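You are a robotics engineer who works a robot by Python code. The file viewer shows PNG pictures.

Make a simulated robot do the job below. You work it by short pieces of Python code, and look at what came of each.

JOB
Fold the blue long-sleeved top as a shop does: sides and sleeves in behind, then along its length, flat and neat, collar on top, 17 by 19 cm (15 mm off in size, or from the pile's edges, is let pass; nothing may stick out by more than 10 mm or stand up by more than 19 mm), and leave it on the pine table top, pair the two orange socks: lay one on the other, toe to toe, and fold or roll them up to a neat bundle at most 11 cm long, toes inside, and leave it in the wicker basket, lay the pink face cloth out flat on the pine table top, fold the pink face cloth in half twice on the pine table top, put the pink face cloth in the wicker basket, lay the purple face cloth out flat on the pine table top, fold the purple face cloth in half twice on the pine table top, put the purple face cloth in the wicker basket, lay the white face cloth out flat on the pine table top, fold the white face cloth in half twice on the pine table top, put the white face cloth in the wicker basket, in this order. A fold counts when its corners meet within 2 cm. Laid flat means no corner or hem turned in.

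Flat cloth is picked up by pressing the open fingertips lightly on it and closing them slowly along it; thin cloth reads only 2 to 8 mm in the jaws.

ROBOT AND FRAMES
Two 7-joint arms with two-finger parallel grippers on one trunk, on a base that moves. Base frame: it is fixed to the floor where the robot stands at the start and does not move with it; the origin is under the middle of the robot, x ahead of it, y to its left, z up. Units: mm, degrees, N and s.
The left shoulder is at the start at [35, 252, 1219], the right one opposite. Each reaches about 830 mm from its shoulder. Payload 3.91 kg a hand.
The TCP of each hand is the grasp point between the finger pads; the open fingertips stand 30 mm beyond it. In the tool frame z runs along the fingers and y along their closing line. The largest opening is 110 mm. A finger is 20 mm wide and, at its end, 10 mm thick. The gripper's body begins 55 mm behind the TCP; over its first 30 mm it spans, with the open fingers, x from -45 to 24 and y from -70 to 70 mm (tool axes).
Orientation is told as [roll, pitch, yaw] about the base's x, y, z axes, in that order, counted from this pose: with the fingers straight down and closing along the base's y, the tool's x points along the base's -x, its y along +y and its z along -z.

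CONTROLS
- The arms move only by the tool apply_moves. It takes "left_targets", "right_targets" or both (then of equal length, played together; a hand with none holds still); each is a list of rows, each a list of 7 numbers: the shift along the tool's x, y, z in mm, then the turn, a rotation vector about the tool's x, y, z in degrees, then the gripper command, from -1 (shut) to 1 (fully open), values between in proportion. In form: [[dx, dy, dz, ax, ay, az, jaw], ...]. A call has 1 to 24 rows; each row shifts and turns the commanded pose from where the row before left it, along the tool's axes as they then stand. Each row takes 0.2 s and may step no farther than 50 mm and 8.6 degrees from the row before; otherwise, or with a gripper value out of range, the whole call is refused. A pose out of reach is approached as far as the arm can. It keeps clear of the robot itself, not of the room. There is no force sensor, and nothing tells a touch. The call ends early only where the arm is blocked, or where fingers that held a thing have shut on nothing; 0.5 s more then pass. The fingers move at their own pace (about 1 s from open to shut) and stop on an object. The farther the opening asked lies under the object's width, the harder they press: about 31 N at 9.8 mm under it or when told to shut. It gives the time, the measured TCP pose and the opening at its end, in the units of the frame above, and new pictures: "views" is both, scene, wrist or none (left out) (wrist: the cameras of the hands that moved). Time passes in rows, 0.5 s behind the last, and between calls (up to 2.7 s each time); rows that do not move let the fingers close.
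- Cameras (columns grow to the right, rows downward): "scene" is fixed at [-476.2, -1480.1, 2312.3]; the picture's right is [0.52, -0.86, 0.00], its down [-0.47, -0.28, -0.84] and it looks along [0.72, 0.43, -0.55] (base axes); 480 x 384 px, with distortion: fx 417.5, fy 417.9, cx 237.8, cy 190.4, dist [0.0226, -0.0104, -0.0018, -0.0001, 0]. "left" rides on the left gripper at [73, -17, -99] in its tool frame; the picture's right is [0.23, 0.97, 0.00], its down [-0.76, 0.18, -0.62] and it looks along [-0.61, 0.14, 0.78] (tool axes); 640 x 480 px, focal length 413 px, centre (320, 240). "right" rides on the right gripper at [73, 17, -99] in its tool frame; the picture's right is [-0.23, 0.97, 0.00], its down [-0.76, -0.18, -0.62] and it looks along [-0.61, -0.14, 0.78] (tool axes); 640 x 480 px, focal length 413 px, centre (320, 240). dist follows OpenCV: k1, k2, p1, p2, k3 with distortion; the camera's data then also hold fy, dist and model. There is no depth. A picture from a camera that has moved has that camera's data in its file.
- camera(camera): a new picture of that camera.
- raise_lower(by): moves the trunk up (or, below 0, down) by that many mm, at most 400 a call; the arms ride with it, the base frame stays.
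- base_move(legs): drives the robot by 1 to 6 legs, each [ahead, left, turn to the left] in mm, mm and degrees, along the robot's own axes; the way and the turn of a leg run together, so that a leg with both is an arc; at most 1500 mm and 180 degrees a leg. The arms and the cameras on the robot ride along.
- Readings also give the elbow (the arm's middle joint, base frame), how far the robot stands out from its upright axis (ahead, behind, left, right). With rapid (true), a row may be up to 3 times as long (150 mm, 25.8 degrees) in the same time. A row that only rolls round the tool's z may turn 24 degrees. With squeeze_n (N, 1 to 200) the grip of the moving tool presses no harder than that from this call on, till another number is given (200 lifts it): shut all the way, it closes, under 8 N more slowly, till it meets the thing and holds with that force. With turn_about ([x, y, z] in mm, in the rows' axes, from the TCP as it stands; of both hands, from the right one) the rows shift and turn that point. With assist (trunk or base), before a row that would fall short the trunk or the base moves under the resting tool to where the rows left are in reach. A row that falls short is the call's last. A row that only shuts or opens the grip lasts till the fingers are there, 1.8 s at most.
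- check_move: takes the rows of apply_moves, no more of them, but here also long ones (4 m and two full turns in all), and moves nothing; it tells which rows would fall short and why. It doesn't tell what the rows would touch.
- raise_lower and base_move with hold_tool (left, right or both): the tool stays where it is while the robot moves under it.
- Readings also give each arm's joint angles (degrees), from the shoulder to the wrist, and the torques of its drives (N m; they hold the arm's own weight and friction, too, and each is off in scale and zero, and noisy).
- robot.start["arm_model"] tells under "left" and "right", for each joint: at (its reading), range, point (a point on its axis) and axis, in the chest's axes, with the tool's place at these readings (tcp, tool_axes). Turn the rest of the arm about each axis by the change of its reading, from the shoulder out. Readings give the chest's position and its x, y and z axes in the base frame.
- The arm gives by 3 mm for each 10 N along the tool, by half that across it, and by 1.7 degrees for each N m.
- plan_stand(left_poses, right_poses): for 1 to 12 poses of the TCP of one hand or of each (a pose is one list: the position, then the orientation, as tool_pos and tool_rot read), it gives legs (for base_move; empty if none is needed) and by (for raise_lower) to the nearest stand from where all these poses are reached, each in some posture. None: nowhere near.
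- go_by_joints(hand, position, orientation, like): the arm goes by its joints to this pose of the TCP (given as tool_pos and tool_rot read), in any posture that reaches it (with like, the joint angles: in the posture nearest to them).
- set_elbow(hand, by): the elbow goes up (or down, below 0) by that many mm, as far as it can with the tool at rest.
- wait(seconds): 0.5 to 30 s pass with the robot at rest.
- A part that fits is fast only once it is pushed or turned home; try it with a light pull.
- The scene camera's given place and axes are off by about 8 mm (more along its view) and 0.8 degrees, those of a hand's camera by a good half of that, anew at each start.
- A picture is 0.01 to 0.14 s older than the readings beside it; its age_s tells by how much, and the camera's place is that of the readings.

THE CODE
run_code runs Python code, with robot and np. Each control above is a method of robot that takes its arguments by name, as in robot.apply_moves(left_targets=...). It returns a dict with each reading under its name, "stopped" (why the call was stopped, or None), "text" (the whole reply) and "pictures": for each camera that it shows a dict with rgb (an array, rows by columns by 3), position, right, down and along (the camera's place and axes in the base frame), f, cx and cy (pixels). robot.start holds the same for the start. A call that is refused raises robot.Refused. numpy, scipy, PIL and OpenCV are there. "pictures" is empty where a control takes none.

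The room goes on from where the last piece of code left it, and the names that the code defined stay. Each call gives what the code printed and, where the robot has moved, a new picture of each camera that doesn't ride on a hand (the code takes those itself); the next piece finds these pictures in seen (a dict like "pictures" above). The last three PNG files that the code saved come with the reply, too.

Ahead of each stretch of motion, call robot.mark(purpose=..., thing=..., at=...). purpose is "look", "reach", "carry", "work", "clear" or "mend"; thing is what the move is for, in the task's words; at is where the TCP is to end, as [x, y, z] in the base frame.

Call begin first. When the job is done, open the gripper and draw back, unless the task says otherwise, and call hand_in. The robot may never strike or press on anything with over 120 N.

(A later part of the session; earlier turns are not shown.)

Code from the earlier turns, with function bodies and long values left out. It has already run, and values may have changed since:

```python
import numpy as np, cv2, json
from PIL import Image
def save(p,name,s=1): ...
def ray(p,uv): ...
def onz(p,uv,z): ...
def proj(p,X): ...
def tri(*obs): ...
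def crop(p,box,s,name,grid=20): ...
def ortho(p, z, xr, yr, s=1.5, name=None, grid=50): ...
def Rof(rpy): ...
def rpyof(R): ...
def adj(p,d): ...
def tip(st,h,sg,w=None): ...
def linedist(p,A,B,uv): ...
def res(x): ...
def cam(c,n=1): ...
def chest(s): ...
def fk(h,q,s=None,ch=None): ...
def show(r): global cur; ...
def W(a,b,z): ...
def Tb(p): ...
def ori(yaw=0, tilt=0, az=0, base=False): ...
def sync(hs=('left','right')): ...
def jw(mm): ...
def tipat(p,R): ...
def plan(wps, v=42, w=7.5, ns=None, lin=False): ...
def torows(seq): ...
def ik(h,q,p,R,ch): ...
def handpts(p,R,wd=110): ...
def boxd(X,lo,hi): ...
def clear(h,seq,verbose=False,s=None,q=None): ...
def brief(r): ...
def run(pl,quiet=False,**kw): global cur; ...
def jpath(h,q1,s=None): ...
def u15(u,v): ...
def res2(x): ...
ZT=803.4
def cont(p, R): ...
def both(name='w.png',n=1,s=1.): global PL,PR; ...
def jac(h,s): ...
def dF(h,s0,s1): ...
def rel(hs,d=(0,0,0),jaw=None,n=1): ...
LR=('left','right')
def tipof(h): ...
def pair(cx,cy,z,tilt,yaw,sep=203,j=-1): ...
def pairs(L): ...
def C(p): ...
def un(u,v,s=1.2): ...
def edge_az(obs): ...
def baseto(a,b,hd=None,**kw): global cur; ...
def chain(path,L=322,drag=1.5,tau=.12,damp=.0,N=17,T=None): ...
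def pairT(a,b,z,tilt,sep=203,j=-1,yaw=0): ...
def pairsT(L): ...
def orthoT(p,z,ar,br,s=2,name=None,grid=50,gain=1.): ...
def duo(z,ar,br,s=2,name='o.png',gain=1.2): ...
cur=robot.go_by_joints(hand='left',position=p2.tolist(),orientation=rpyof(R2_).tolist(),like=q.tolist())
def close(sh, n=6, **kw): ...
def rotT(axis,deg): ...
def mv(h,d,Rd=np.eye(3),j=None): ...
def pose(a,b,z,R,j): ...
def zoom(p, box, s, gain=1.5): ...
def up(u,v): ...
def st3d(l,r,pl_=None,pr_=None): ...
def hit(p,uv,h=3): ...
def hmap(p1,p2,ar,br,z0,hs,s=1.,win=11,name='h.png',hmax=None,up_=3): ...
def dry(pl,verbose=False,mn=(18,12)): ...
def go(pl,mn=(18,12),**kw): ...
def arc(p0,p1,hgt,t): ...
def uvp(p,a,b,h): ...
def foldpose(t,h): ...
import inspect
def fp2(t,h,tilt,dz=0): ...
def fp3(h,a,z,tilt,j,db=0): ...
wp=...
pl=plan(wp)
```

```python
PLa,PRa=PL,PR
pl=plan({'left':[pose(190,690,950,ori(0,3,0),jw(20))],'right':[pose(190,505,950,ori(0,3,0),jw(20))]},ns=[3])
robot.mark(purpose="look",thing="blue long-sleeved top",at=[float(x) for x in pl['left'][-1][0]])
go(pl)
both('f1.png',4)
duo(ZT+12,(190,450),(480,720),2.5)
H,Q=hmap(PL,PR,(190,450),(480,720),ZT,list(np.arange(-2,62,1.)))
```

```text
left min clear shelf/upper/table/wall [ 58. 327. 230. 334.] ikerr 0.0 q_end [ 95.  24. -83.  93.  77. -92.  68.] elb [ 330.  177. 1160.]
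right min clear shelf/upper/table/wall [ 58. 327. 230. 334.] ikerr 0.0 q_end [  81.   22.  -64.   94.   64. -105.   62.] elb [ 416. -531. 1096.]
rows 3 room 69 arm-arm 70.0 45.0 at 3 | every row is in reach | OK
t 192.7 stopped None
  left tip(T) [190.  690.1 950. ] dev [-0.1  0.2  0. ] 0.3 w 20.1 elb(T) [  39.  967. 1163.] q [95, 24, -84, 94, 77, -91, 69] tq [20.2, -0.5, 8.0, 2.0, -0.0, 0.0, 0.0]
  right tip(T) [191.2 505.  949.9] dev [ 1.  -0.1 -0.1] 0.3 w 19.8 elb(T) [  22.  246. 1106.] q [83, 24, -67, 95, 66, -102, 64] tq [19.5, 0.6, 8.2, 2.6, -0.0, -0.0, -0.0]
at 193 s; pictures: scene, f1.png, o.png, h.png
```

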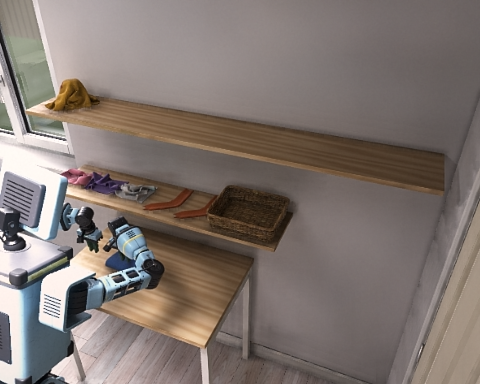

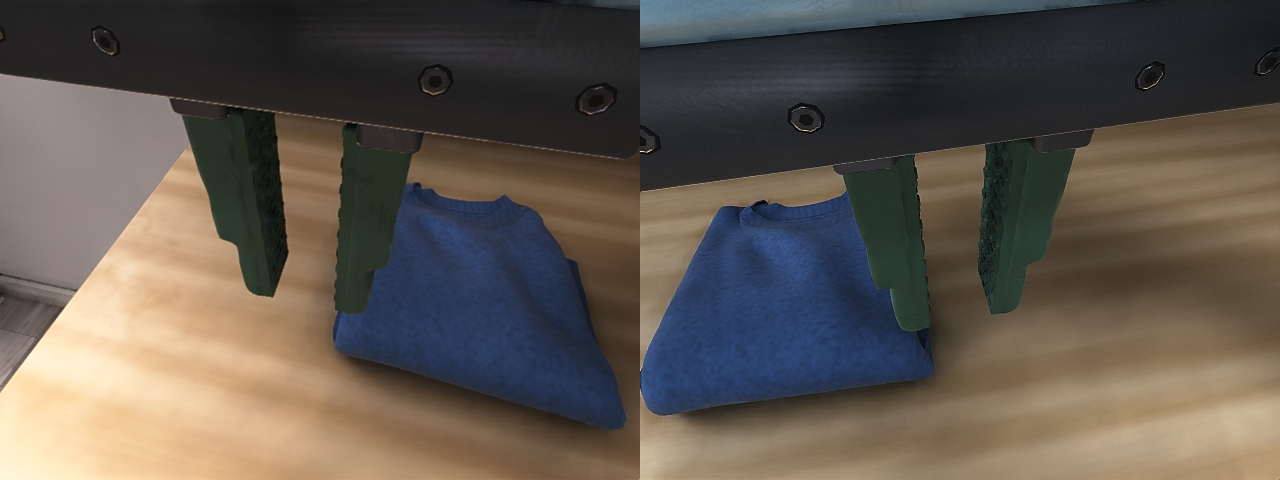

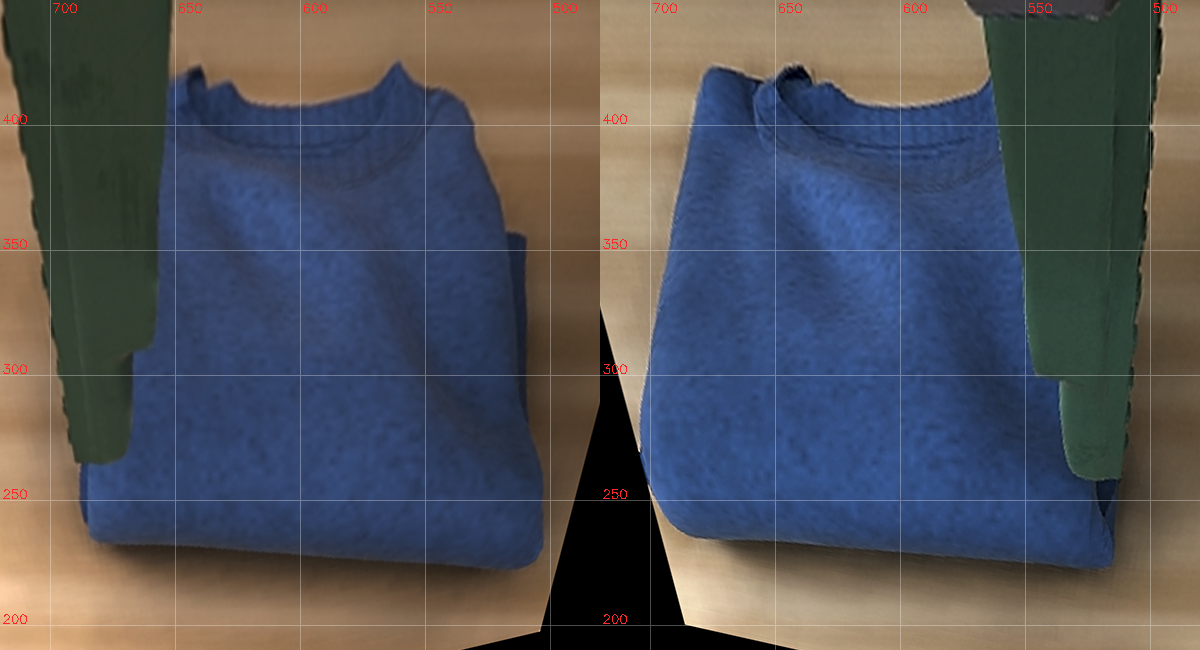

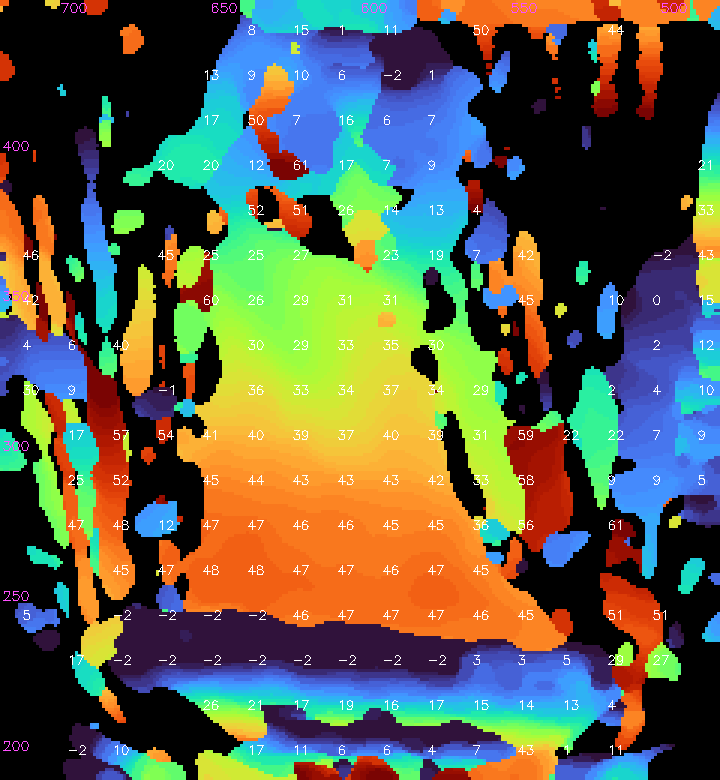

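```python
PLb,PRb=PL,PR
VL=lambda f:rotT((0,-1,0),f)@ori(0,20,-90)
VR=lambda f:rotT((0,-1,0),f)@ori(0,20,90)
def vp(h,a,b,hh,f,j=-1): return pose(a,b,ZT+hh,(VL if h=='left' else VR)(f),j)
pl=plan({'left':[vp('left',245,655,75,3),vp('left',254,650,45,3),vp('left',254,650,20,3)],
         'right':[vp('right',240,547,75,3),vp('right',247,552,45,3),vp('right',247,552,20,3)]},v=[42,25,13])
robot.mark(purpose="work",thing="blue long-sleeved top",at=[float(x) for x in pl['left'][-1][0]])
go(pl)
both('f1.png',2)
```

```text
left min clear shelf/upper/table/wall [ 41. 347.  75. 306.] ikerr 0.2 q_end [ 80.  18. -80.  68.  79. -66.  45.] elb [ 319.  145. 1083.]
right min clear shelf/upper/table/wall [ 45. 347.  75. 313.] ikerr 0.2 q_end [ 70.  17. -61.  71.  65. -76.  42.] elb [ 390. -505. 1038.]
rows 6 room 41 arm-arm 45.0 26.0 at 5 | every row is in reach | OK
t 194.4 stopped None
  left tip(T) [254.3 649.1 824.7] dev [ 0.2 -0.8  1.2] 0.3 w 0.0 elb(T) [  23.  935. 1083.] q [81, 18, -80, 68, 79, -66, 45] tq [19.7, -0.3, 5.6, 3.2, -0.0, 0.2, 0.1]
  right tip(T) [247.  553.  823.1] dev [-0.   1.  -0.4] 0.2 w 0.0 elb(T) [  -0.  280. 1041.] q [71, 17, -63, 71, 66, -75, 42] tq [20.0, 0.1, 6.2, 4.6, 0.1, 0.3, -0.0]
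at 194 s; pictures: scene, f1.png
```

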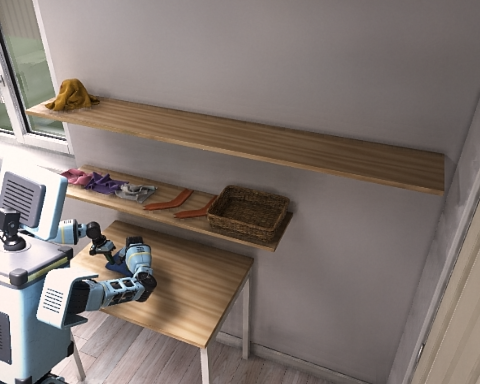

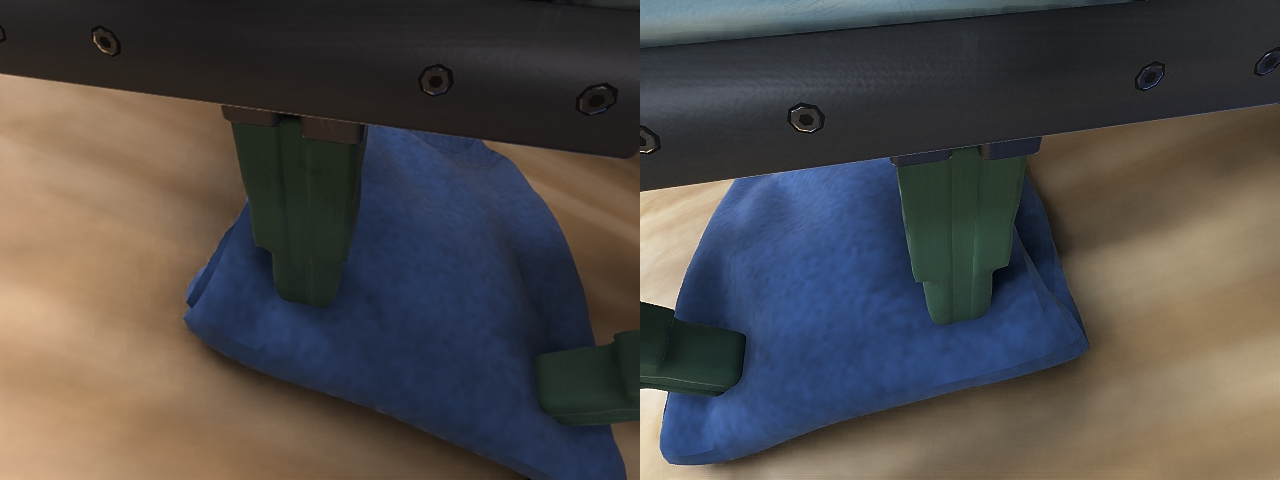

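```python
pl=plan({'left':[vp('left',254,650,12,3)]*2,'right':[vp('right',247,552,11,3)]*2},ns=[1,2])
go(pl)
pl=plan({'left':[vp('left',254,652,50,3),vp('left',262,672,120,6)],'right':[vp('right',247,550,50,3),vp('right',258,530,120,6)]},v=[25,42])
go(pl)
both('f1.png',4)
duo(ZT+12,(190,450),(480,720),2.5)
H,Q=hmap(PL,PR,(190,450),(480,720),ZT,list(np.arange(-2,62,1.)))
```

```text
left min clear shelf/upper/table/wall [ 73. 461.  67. 306.] ikerr 0.1 q_end [ 80.  18. -80.  67.  79. -65.  44.] elb [ 318.  143. 1079.]
right min clear shelf/upper/table/wall [ 77. 472.  66. 313.] ikerr 0.1 q_end [ 70.  17. -63.  69.  66. -74.  42.] elb [ 390. -505. 1038.]
rows 3 room 66 arm-arm 26.0 26.0 at 0 | every row is in reach | OK
t 195.0 stopped None
  left tip(T) [254.9 649.3 820.8] dev [ 0.8 -0.5  5.3] 0.4 w 0.0 elb(T) [  23.  934. 1081.] q [80, 18, -80, 67, 79, -65, 44] tq [15.1, 0.4, 3.2, 2.0, -0.5, 0.0, 0.1]
  right tip(T) [246.2 553.1 814.7] dev [-0.8  1.1  0.2] 0.3 w 0.0 elb(T) [  -2.  281. 1038.] q [70, 17, -63, 70, 65, -74, 41] tq [18.9, 1.4, 5.3, 4.3, 0.0, -0.0, 0.1]
left min clear shelf/upper/table/wall [ 23. 373.  67. 301.] ikerr 0.0 q_end [ 88.  25. -77.  79.  81. -73.  50.] elb [ 318.  182. 1128.]
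right min clear shelf/upper/table/wall [ 27. 373.  66. 305.] ikerr 0.0 q_end [ 77.  22. -59.  80.  69. -84.  46.] elb [ 407. -533. 1079.]
rows 4 room 23 arm-arm 26.0 27.0 at 0 | every row is in reach | OK
t 196.3 stopped None
  left tip(T) [262.6 672.2 922.7] dev [ 0.5  0.1 -0.6] 0.2 w 0.0 elb(T) [  28.  971. 1127.] q [88, 25, -77, 79, 81, -73, 50] tq [22.4, -0.1, 8.1, 3.5, 0.2, 0.2, 0.1]
  right tip(T) [257.8 530.3 922.8] dev [-0.2  0.3 -0.6] 0.1 w 0.0 elb(T) [  12.  249. 1080.] q [77, 23, -60, 80, 69, -83, 47] tq [22.1, 1.2, 7.6, 4.5, 0.2, 0.2, 0.0]
at 196 s; pictures: scene, f1.png, o.png, h.png
```

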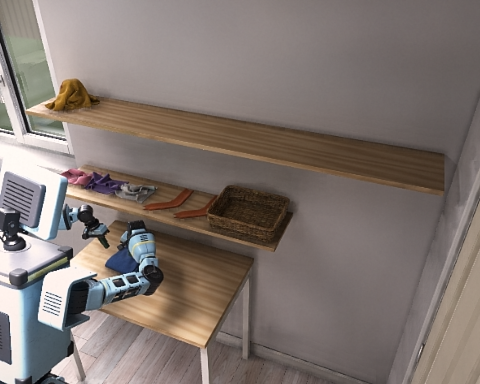

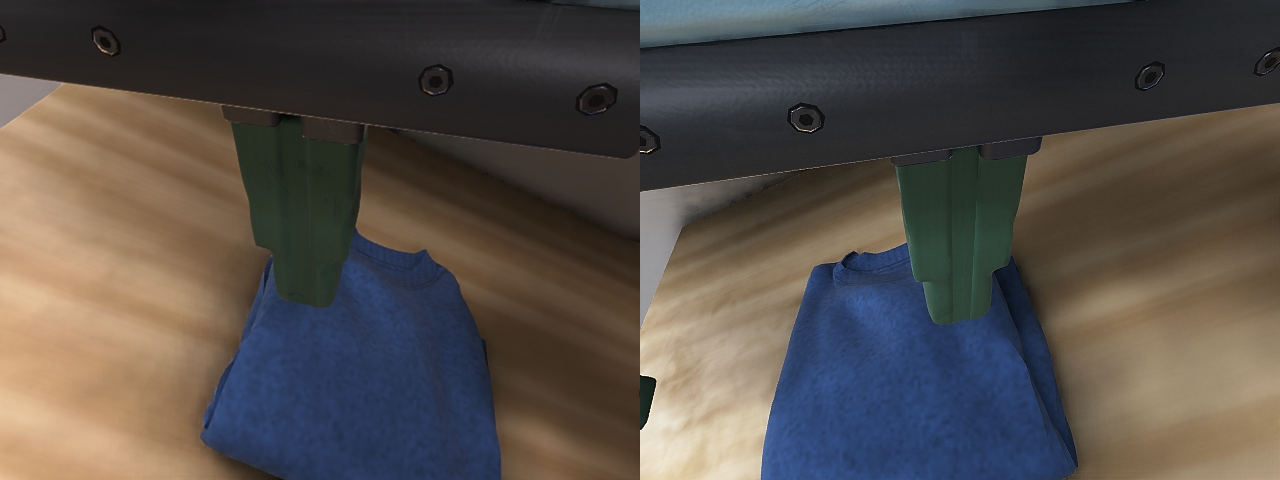

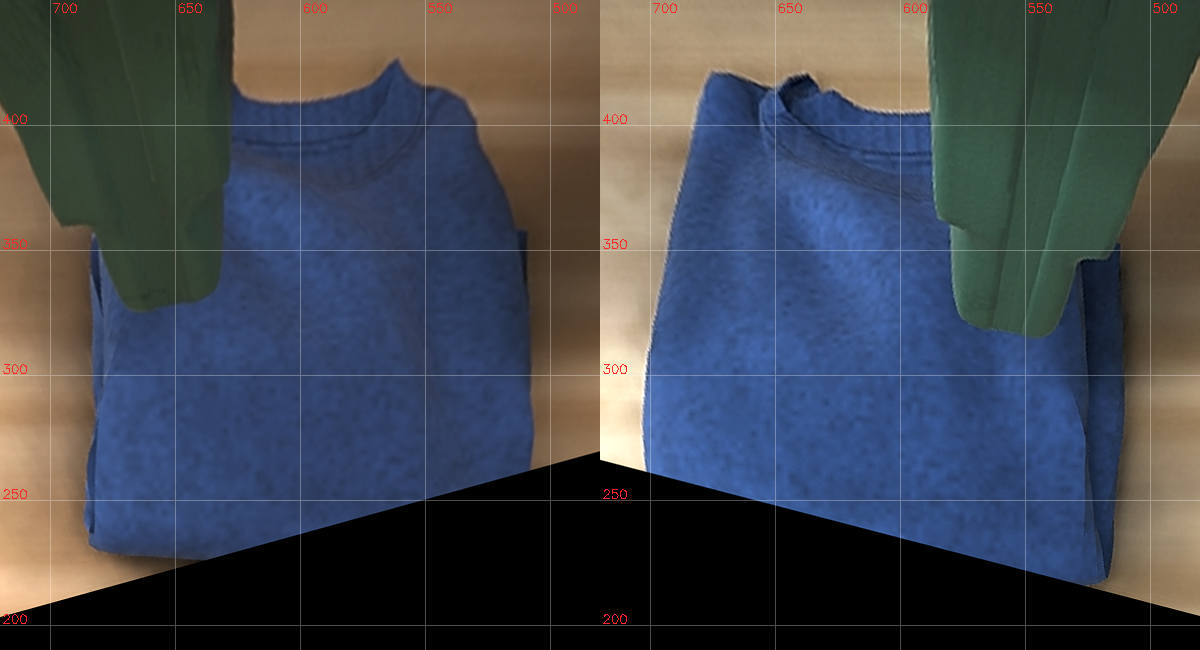

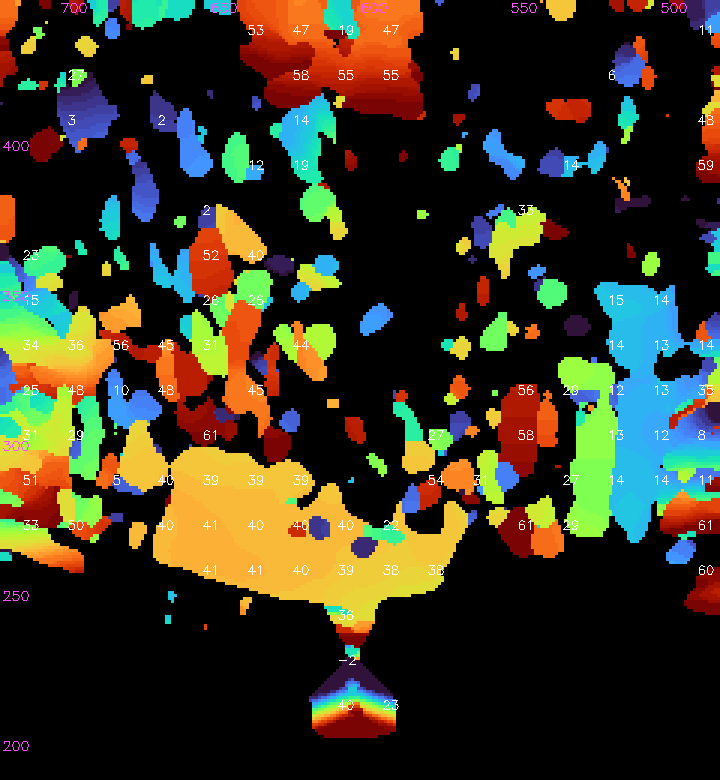

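```python
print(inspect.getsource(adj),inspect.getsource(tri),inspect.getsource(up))
def fake(h,tcp,R):
    s=1 if h=='right' else -1
    ref=PL if h=='left' else PR
    R_now=Rof(cur[h+'_tool_rot']);p_now=np.array(cur[h+'_tool_pos'])
    q=dict(ref);q['position']=tcp+R@(R_now.T@(np.array(ref['position'])-p_now))
    for k in('right','down','along'):q[k]=R@(R_now.T@np.array(ref[k]))
    return q
pR=fp3('right',405.9,879.3,33,0,9.6);pLf=fp3('left',405.1,879.6,33,0,10.6)
FR=fake('right',pR[0],pR[1]);FL=fake('left',pLf[0],pLf[1])
Image.fromarray(np.hstack([zoom(PLb,(400,170,560,270),4),zoom(PRb,(60,170,220,270),4)])).save('z.png')
print('right tip',st3d((505,195),(280,378),PLb,FR))
print('left shoulder',st3d((347,403),(82,207),FL,PRb))
print('left tip',st3d((349,359),(126,200),FL,PRb), st3d((419,183),(126,200),PLb,PRb))
for h_ in (5,10,15,20): print(h_,hit(FR,[(280,378),(253,423)],h_),hit(FL,[(347,403),(349,359)],h_))
```

```text
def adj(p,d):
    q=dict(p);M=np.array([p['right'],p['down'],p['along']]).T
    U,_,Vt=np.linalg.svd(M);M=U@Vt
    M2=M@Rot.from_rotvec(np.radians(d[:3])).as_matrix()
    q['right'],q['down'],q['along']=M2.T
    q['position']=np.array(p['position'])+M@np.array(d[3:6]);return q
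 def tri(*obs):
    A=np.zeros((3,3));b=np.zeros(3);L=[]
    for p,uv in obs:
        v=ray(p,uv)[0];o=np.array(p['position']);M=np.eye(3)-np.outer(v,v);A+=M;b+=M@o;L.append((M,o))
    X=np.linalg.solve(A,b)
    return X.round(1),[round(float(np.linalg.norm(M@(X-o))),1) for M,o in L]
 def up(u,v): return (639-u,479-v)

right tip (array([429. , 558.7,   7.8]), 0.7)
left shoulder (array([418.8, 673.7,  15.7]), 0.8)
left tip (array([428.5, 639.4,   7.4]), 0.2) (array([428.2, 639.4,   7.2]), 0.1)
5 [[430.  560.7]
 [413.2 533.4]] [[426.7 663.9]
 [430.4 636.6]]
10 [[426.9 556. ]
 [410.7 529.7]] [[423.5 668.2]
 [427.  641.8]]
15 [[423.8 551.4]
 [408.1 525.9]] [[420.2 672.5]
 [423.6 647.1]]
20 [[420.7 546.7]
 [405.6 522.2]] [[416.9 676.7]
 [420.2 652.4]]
at 196 s; pictures: z.png
```

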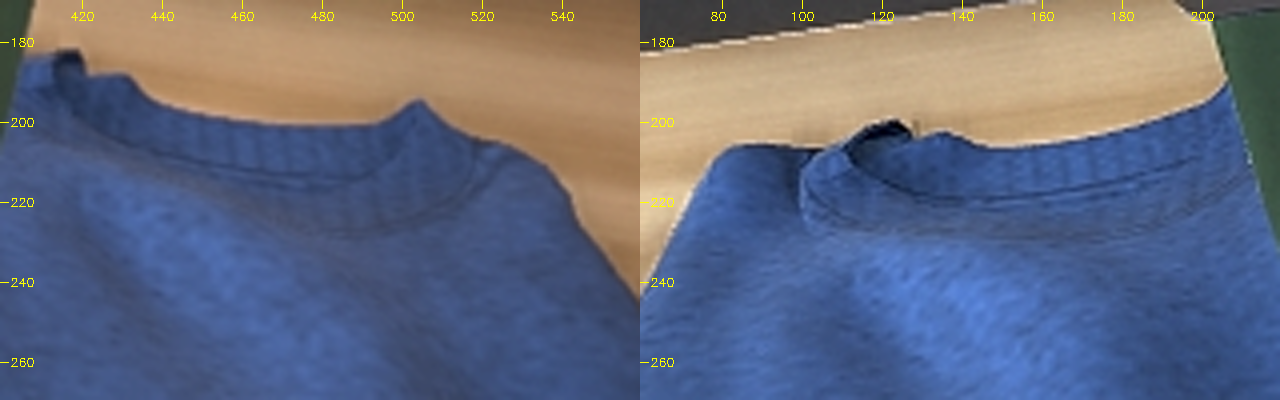

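```python
PLc,PRc=PL,PR
pl=plan({'left':[vp('left',276,653,55,3),vp('left',278,650,26,3)],
         'right':[vp('right',270,548,55,3),vp('right',272,552,21,3)]},v=[42,16])
robot.mark(purpose="work",thing="blue long-sleeved top",at=[float(x) for x in vp('left',252,650,26,3)[0]])
go(pl)
both('f0.png',2);PLd,PRd=PL,PR
pl=plan({'left':[vp('left',252,648,25,3)],'right':[vp('right',246,550,20,3)]},v=7)
go(pl)
both('f1.png',2)
Image.fromarray(np.vstack([np.hstack([orthoT(p,ZT+12,(190,400),(480,720),2,gain=1.4) for p in pp]) for pp in ((PLd,PRd),(PL,PR))])).save('o.png')
```

```text
left min clear shelf/upper/table/wall [ 22. 373.  81. 282.] ikerr 0.1 q_end [ 82.  15. -79.  60.  81. -66.  40.] elb [ 329.  128. 1089.]
right min clear shelf/upper/table/wall [ 26. 373.  76. 288.] ikerr 0.2 q_end [ 73.  14. -63.  62.  67. -74.  37.] elb [ 400. -487. 1052.]
rows 4 room 22 arm-arm 69.0 26.0 at 4 | every row is in reach | OK
t 197.5 stopped None
  left tip(T) [279.1 650.1 829.9] dev [0.9 0.2 0.4] 0.3 w 0.0 elb(T) [  29.  916. 1086.] q [81, 15, -77, 60, 80, -67, 40] tq [21.7, -1.5, 6.3, 3.4, 0.2, 0.3, 0.0]
  right tip(T) [272.  552.3 824.4] dev [ 0.   0.2 -0.1] 0.1 w 0.0 elb(T) [  11.  297. 1053.] q [74, 14, -63, 62, 68, -74, 38] tq [21.6, 0.8, 6.5, 5.2, 0.2, 0.3, 0.1]
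left min clear shelf/upper/table/wall [ 55. 452.  80. 282.] ikerr 0.1 q_end [ 80.  19. -78.  69.  77. -67.  46.] elb [ 318.  146. 1081.]
right min clear shelf/upper/table/wall [ 63. 468.  75. 288.] ikerr 0.1 q_end [ 71.  18. -64.  71.  67. -75.  43.] elb [ 392. -511. 1043.]
rows 4 room 59 arm-arm 26.0 26.0 at 1 | every row is in reach | OK
t 198.6 stopped None
  left tip(T) [252.6 647.7 828.7] dev [ 0.4 -0.3  0.2] 0.3 w 0.0 elb(T) [  23.  937. 1084.] q [81, 19, -80, 69, 78, -66, 46] tq [20.7, -0.7, 6.6, 4.0, 0.3, 0.1, 0.1]
  right tip(T) [246.4 550.3 823.7] dev [0.4 0.3 0.2] 0.1 w 0.0 elb(T) [  -1.  276. 1043.] q [71, 18, -64, 71, 67, -75, 42] tq [20.9, -0.4, 6.4, 4.4, 0.3, 0.2, -0.1]
at 199 s; pictures: scene, f0.png, f1.png, o.png
```

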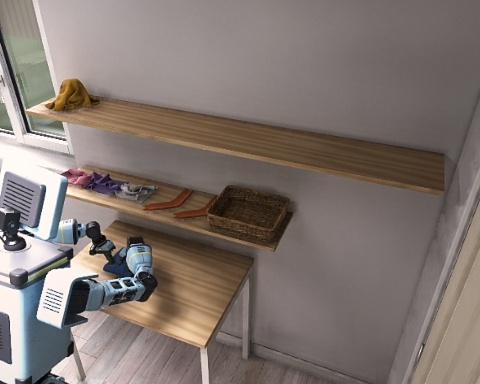

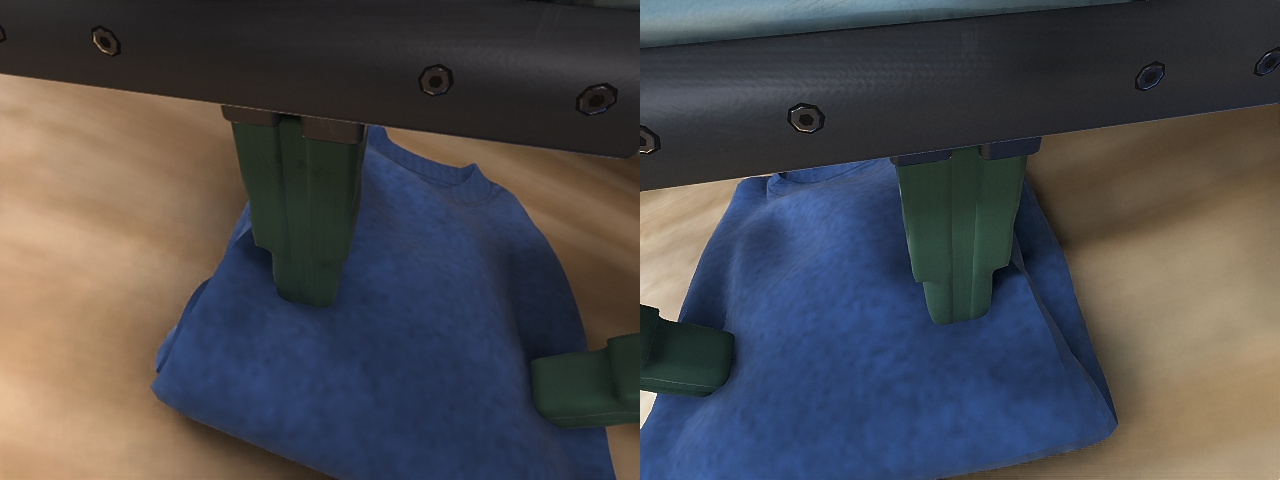

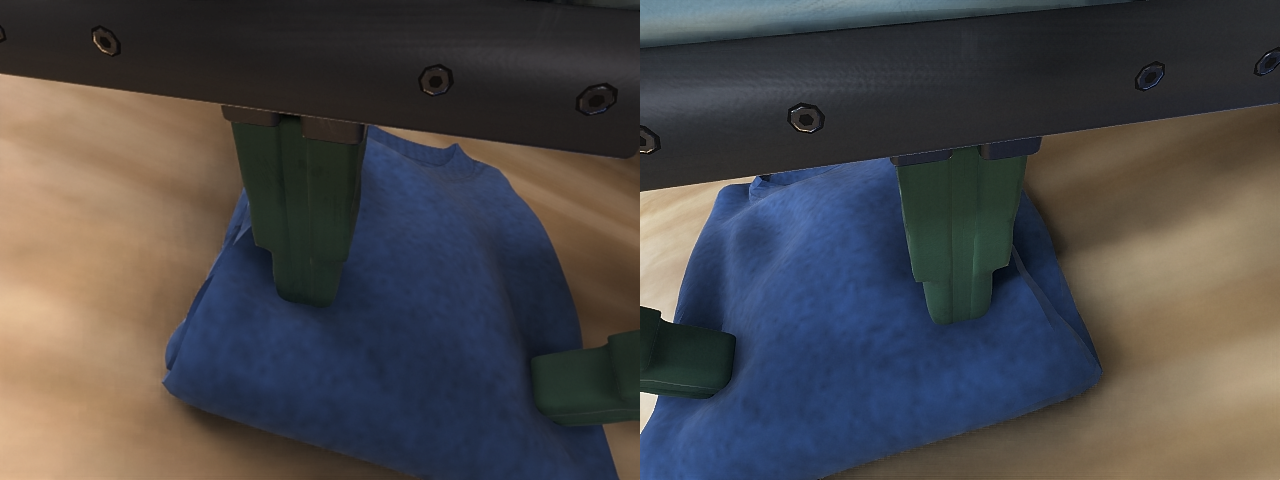

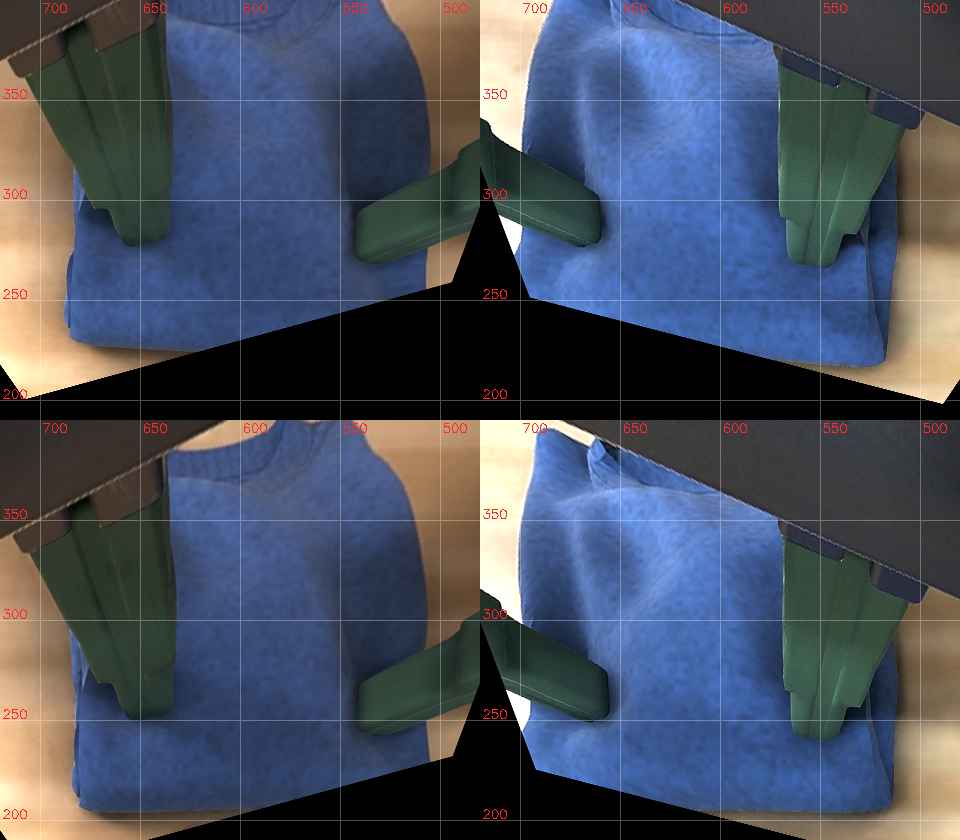

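```python
pl=plan({'left':[vp('left',250,652,55,3),pose(185,690,940,ori(0,3,0),-1)],'right':[vp('right',244,548,55,3),pose(185,505,940,ori(0,3,0),-1)]},v=[25,42])
robot.mark(purpose="look",thing="blue long-sleeved top",at=[float(x) for x in pl['left'][-1][0]])
go(pl)
both('f1.png',4)
duo(ZT+12,(170,430),(480,720),2.5)
H,Q=hmap(PL,PR,(170,430),(480,720),ZT,list(np.arange(-2,62,1.)))
```

```text
left min clear shelf/upper/table/wall [ 43. 358.  80. 308.] ikerr 0.1 q_end [ 94.  24. -84.  94.  76. -91.  69.] elb [ 328.  179. 1157.]
right min clear shelf/upper/table/wall [ 47. 358.  75. 314.] ikerr 0.0 q_end [  82.   24.  -68.   95.   66. -102.   64.] elb [ 416. -538. 1101.]
rows 5 room 43 arm-arm 26.0 26.0 at 0 | every row is in reach | OK
t 200.5 stopped None
  left tip(T) [185.5 690.3 939.6] dev [ 0.3  0.3 -0.4] 0.4 w 0.0 elb(T) [  38.  968. 1158.] q [95, 24, -84, 94, 76, -90, 70] tq [20.5, -1.2, 8.0, 2.2, 0.0, -0.1, 0.0]
  right tip(T) [184.8 505.3 939.7] dev [-0.3  0.2 -0.3] 0.4 w 0.0 elb(T) [  18.  245. 1096.] q [81, 24, -66, 96, 65, -102, 64] tq [20.8, 0.7, 8.1, 3.2, 0.0, -0.1, -0.1]
at 200 s; pictures: scene, f1.png, o.png, h.png
```

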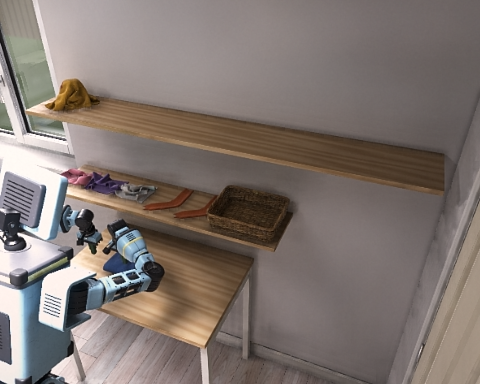

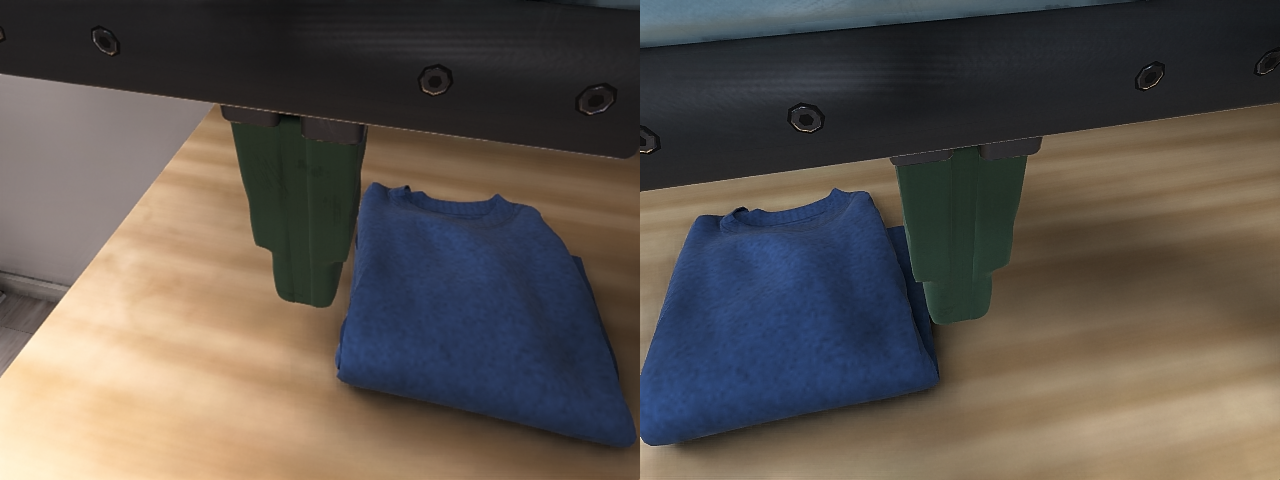

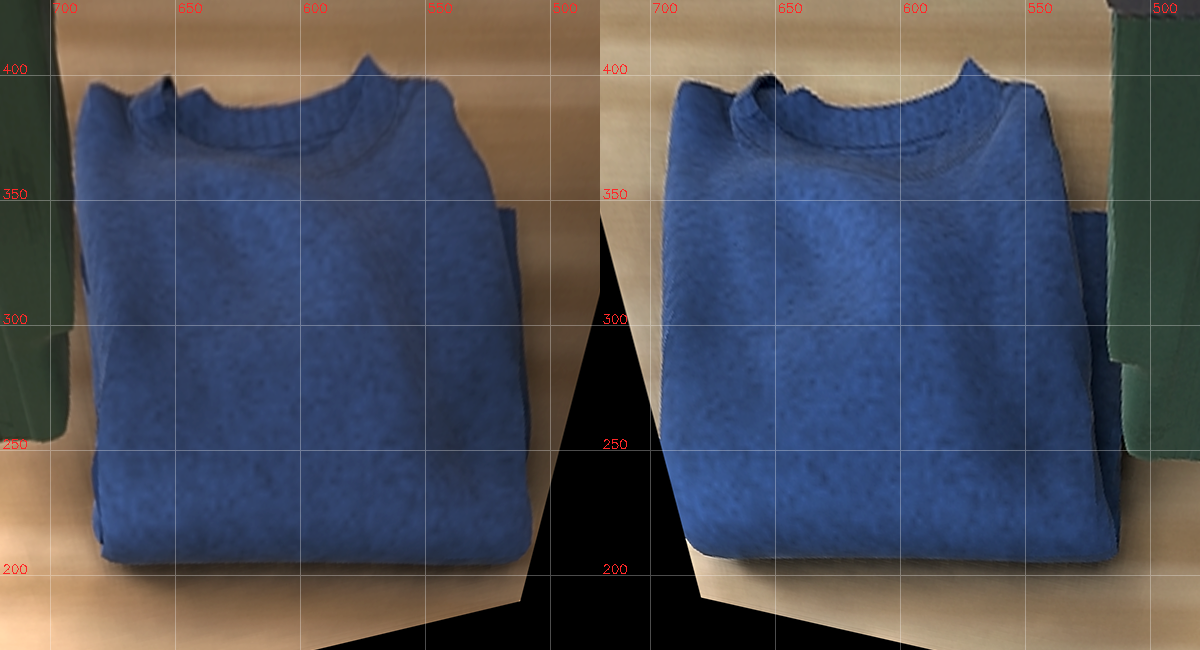

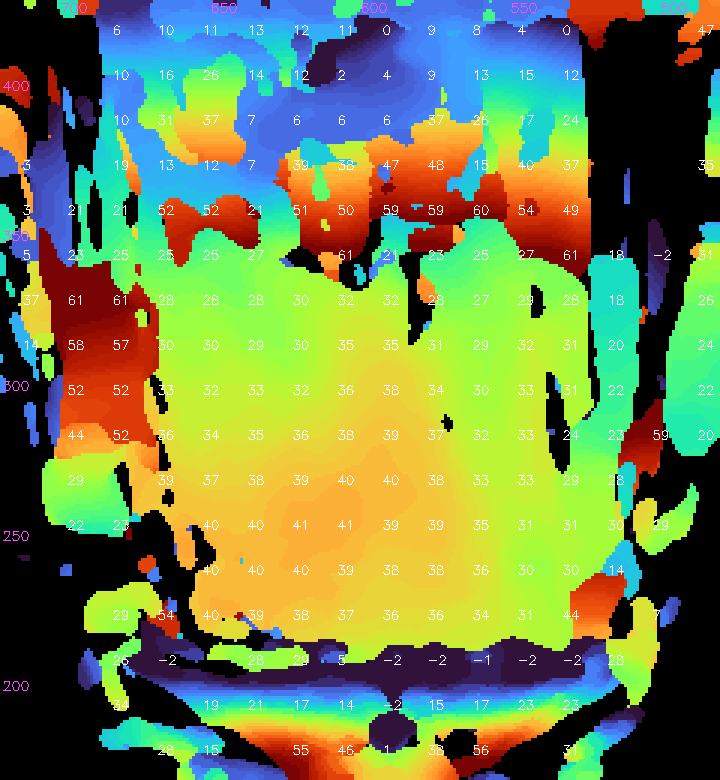

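```python
PLe,PRe=PL,PR
Rp=rotT((0,-1,0),8)@ori(0,2.5,-90)
def fingerpose(h,a,b,z,R,wd,side):
    # TCP so that the tip centre of one finger (side=+1: tool +y) is at (a,b), lowest edge at z
    p=cont(W(a,b,z),R)-side*(wd/2+5)*R[:,1]
    return (p,R,jw(wd))
VL2=rotT((0,-1,0),3)@ori(0,27,-90)
pl=plan({'right':[fingerpose('right',290,518,ZT+85,Rp,90,1),fingerpose('right',329,520.5,ZT+35,Rp,100,1),fingerpose('right',330,520.5,ZT+0.5,Rp,100,1)],
         'left':[pose(225,625,ZT+100,VL2,-1),pose(252,582,ZT+55,VL2,-1),pose(256,578,ZT+19,VL2,-1)]},v=[38,30,13])
dry(pl)
```

```text
left min clear shelf/upper/table/wall [ 49. 358.  62. 303.] ikerr 0.2 q_end [ 79.  10. -78.  60.  81. -61.  43.] elb [ 330.  100. 1072.]
right min clear shelf/upper/table/wall [ -3. 358.  82. 230.] ikerr 0.2 q_end [ 82.   6. -70.  38.  55. -75.  31.] elb [ 416. -434. 1088.]
rows 9 room -3 arm-arm 45.0 19.0 at 9 | every row is in reach | NOT OK
at 200 s; pictures: scene
```

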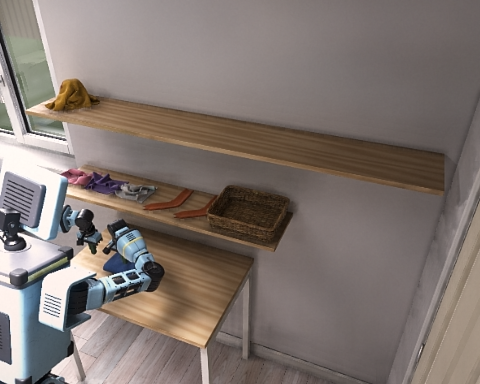

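```python
Rp=rotT((0,-1,0),16)@ori(0,2.5,-90)
pl=plan({'right':[fingerpose('right',275,516,ZT+70,Rp,90,1),fingerpose('right',323,520,ZT+33,Rp,100,1),fingerpose('right',325,520.5,ZT+0.5,Rp,100,1)],
         'left':[pose(225,630,ZT+100,VL2,-1),pose(252,584,ZT+55,VL2,-1),pose(256,579,ZT+19,VL2,-1)]},v=[34,26,13])
robot.mark(purpose="mend",thing="blue long-sleeved top",at=[float(x) for x in pl['left'][-1][0]])
go(pl)
both('f0.png',2)
```

```text
left min clear shelf/upper/table/wall [ 49. 358.  62. 303.] ikerr 0.3 q_end [ 79.  11. -78.  61.  81. -61.  43.] elb [ 329.  101. 1072.]
right min clear shelf/upper/table/wall [ 34. 358.  78. 248.] ikerr 0.2 q_end [ 78.  13. -71.  56.  48. -73.  42.] elb [ 410. -480. 1069.]
rows 10 room 34 arm-arm 45.0 28.0 at 10 | every row is in reach | OK
t 203.0 stopped None
  left tip(T) [256.8 579.5 822.6] dev [0.6 0.5 0.2] 0.4 w 0.0 elb(T) [  24.  890. 1068.] q [78, 11, -76, 61, 79, -62, 43] tq [20.7, -2.9, 6.0, 4.0, 0.2, 0.3, 0.0]
  right tip(T) [333.8 466.2 808.8] dev [0.4 0.5 0. ] 0.4 w 100.5 elb(T) [  24.  303. 1074.] q [79, 14, -73, 55, 50, -72, 42] tq [22.3, 1.1, 6.2, 3.2, -0.2, 0.1, -0.0]
at 204 s; pictures: scene, f0.png
```

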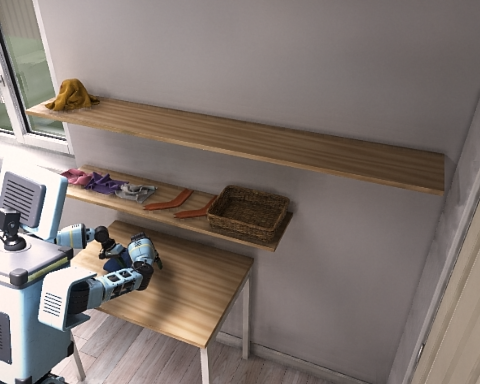

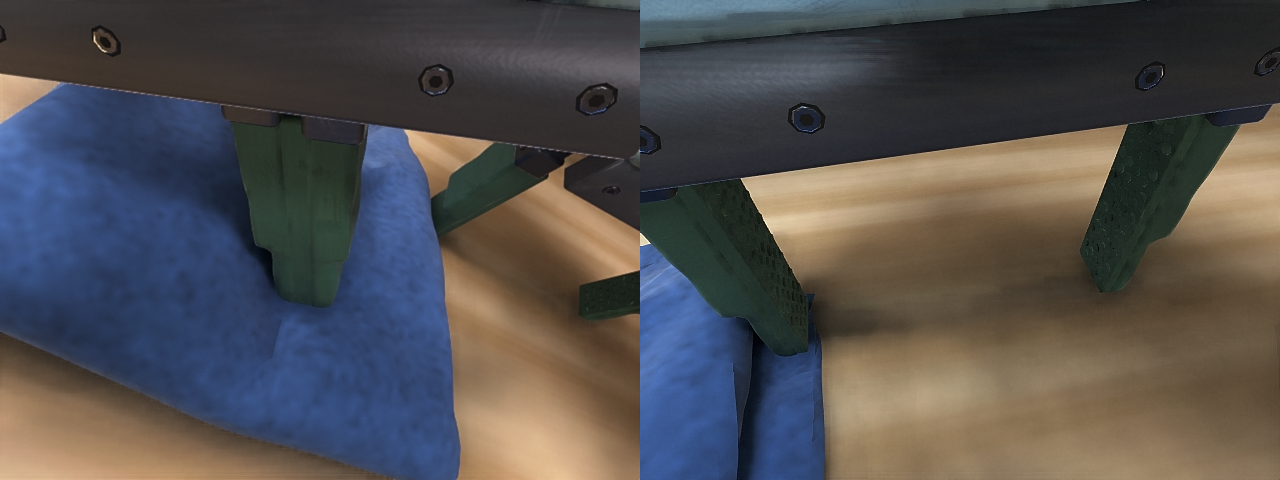

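```python
run(plan({'right':[mv('right',(0,0,-3))],'left':[mv('left',(0,0,-4))]},ns=[1]))
both('f0.png',2);PLd,PRd=PL,PR
run(plan({'left':[mv('left',(-15,-3,0))]},ns=[3]))
both('f1.png',2)
Image.fromarray(np.vstack([np.hstack([orthoT(p,ZT+15,(170,400),(480,720),2,gain=1.4) for p in pp]) for pp in ((PLd,PRd),(PL,PR))])).save('o.png')
```

```text
t 204.0 stopped None
  left tip(T) [256.2 579.4 819.4] dev [0.  0.4 1. ] 0.4 w 0.0 elb(T) [  24.  888. 1067.] q [78, 10, -76, 60, 79, -61, 42] tq [20.1, -2.2, 5.6, 4.3, 0.1, 0.2, 0.1]
  right tip(T) [334.  466.2 808.3] dev [0.5 0.5 2.4] 0.5 w 100.2 elb(T) [  23.  303. 1074.] q [79, 14, -73, 55, 50, -72, 42] tq [19.8, 0.9, 5.8, 2.8, -0.0, 0.1, -0.1]
t 205.0 stopped None
  left tip(T) [242.3 576.6 818.5] dev [1.1 0.6 0.1] 0.5 w 0.0 elb(T) [  23.  898. 1067.] q [78, 12, -79, 65, 79, -60, 46] tq [19.2, -1.9, 5.6, 4.4, 0.3, -0.0, 0.1]
  right tip(T) [334.2 466.6 808.2] dev [0.6 0.9 2.3] 0.4 w 100.2 elb(T) [  24.  303. 1073.] q [79, 14, -73, 56, 50, -72, 43] tq [20.0, 0.4, 5.0, 3.1, -0.1, 0.1, -0.0]
at 205 s; pictures: scene, f0.png, f1.png, o.png
```

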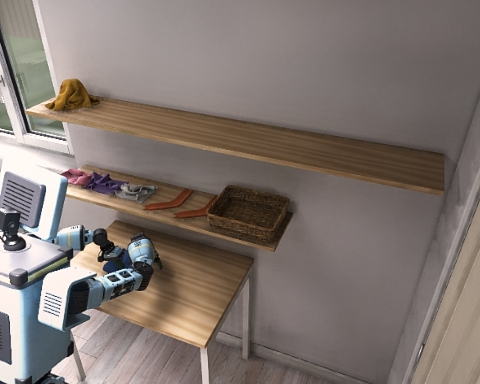

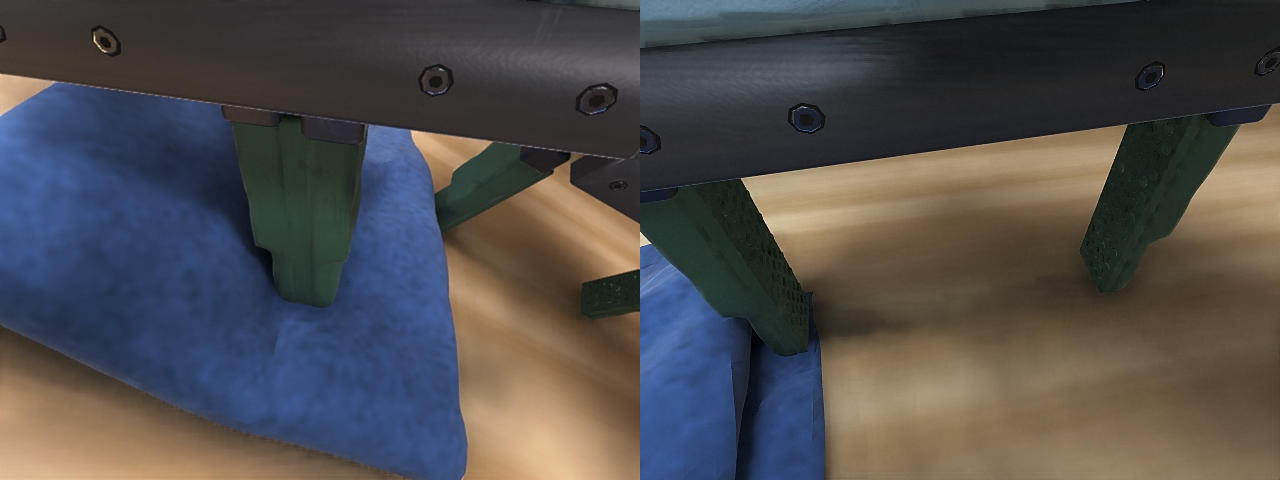

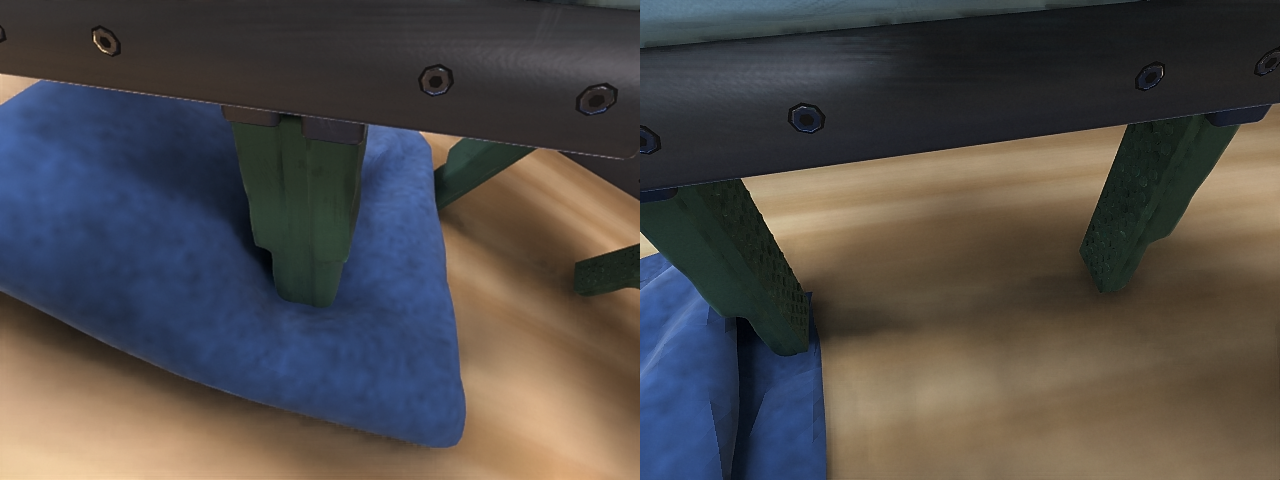

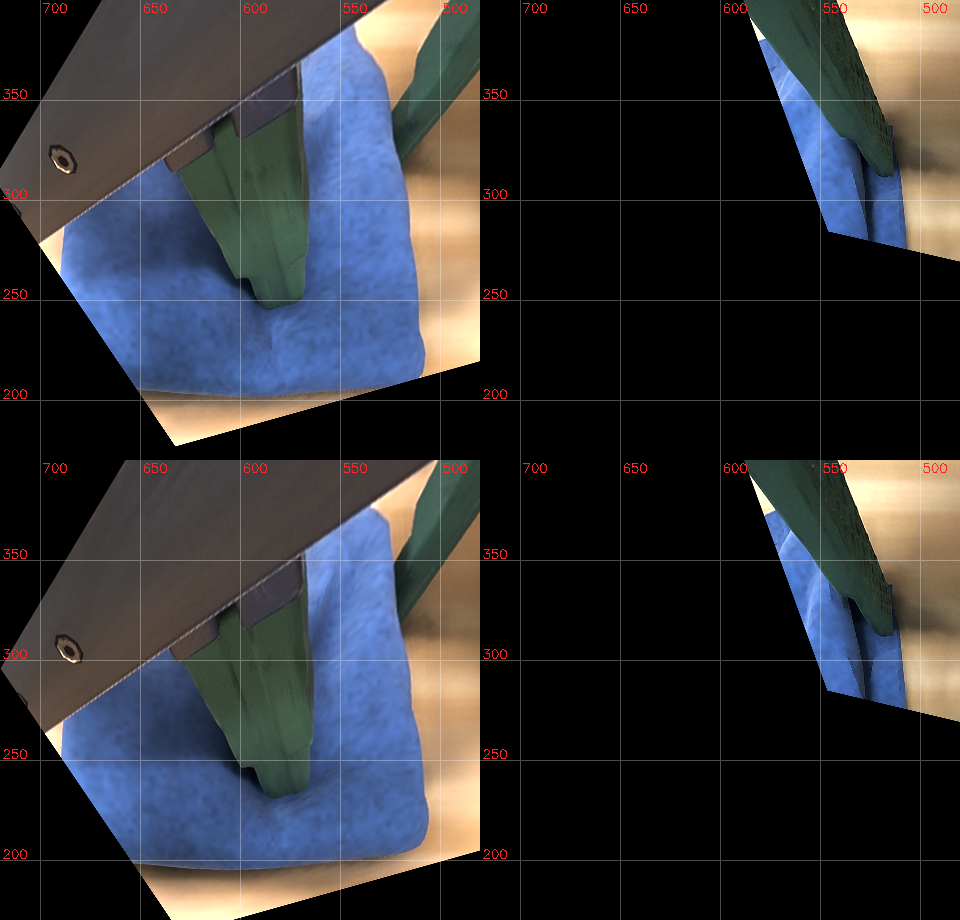

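```python
run(plan({'left':[mv('left',(-5,-1,0)),mv('left',(-6,-1,-4))]},ns=[1,1]))
pl=plan({'left':[pose(236,580,ZT+50,VL2,-1),pose(205,665,ZT+125,ori(0,10,-90),-1)]},v=[22,42])
go(pl)
both('f1.png',3)
duo(ZT+12,(170,430),(480,720),2.5)
```

```text
t 205.7 stopped None
  left tip(T) [236.8 575.2 816.7] dev [1.5 0.2 2.3] 0.6 w 0.0 elb(T) [  21.  902. 1065.] q [78, 13, -79, 66, 78, -60, 47] tq [17.0, -1.8, 4.5, 4.3, 0.4, -0.4, 0.1]
  right tip(T) [334.2 466.6 808.2] dev [0.6 0.9 2.3] 0.3 w 100.2 elb(T) [  24.  303. 1074.] q [79, 14, -73, 55, 50, -72, 43] tq [20.2, -0.2, 5.3, 2.6, -0.3, 0.1, -0.0]
left min clear shelf/upper/table/wall [ 48. 363.  54. 323.] ikerr 0.0 q_end [ 91.  23. -81.  87.  80. -83.  62.] elb [ 328.  173. 1140.]
rows 5 room 48 arm-arm 17.0 12.0 at 1 | every row is in reach | NOT OK
Traceback (most recent call last):
  File "code116", line 3, in <module>
    go(pl)
    ~~^^^^
  File "code55", line 25, in go
    if not dry(pl,mn=mn): raise RuntimeError('path not run')
                          ^^^^^^^^^^^^^^^^^^^^^^^^^^^^^^^^^^
RuntimeError: path not run
at 206 s; pictures: scene
```

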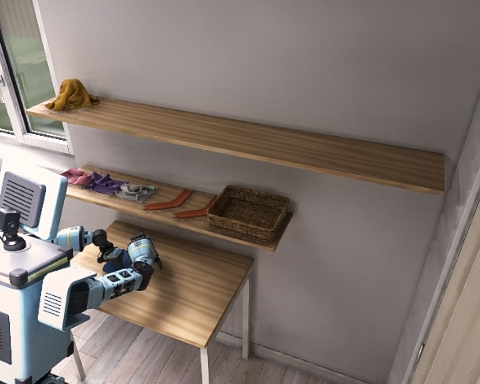

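```python
pl=plan({'left':[pose(235,590,ZT+48,VL2,-1),pose(195,685,ZT+130,ori(0,5,-90),-1)]},v=[20,42])
go(pl)
both('f1.png',3)
duo(ZT+12,(170,430),(480,720),2.5)
```

```text
left min clear shelf/upper/table/wall [ 52. 359.  54. 324.] ikerr 0.2 q_end [ 93.  25. -82.  90.  80. -87.  64.] elb [ 326.  180. 1149.]
rows 6 room 52 arm-arm 17.0 14.0 at 1 | every row is in reach | OK
t 207.4 stopped None
  left tip(T) [195.4 685.5 933.4] dev [0.2 0.7 0. ] 0.5 w 0.0 elb(T) [  35.  971. 1147.] q [93, 25, -82, 90, 79, -87, 64] tq [21.0, -0.7, 8.2, 2.7, 0.1, -0.0, 0.0]
  right tip(T) [334.2 466.7 808.2] dev [0.6 1.  2.3] 0.3 w 100.2 elb(T) [  23.  303. 1073.] q [79, 14, -73, 56, 50, -72, 43] tq [20.4, 0.8, 5.3, 3.0, -0.1, -0.1, 0.0]
at 207 s; pictures: scene, f1.png, o.png
```

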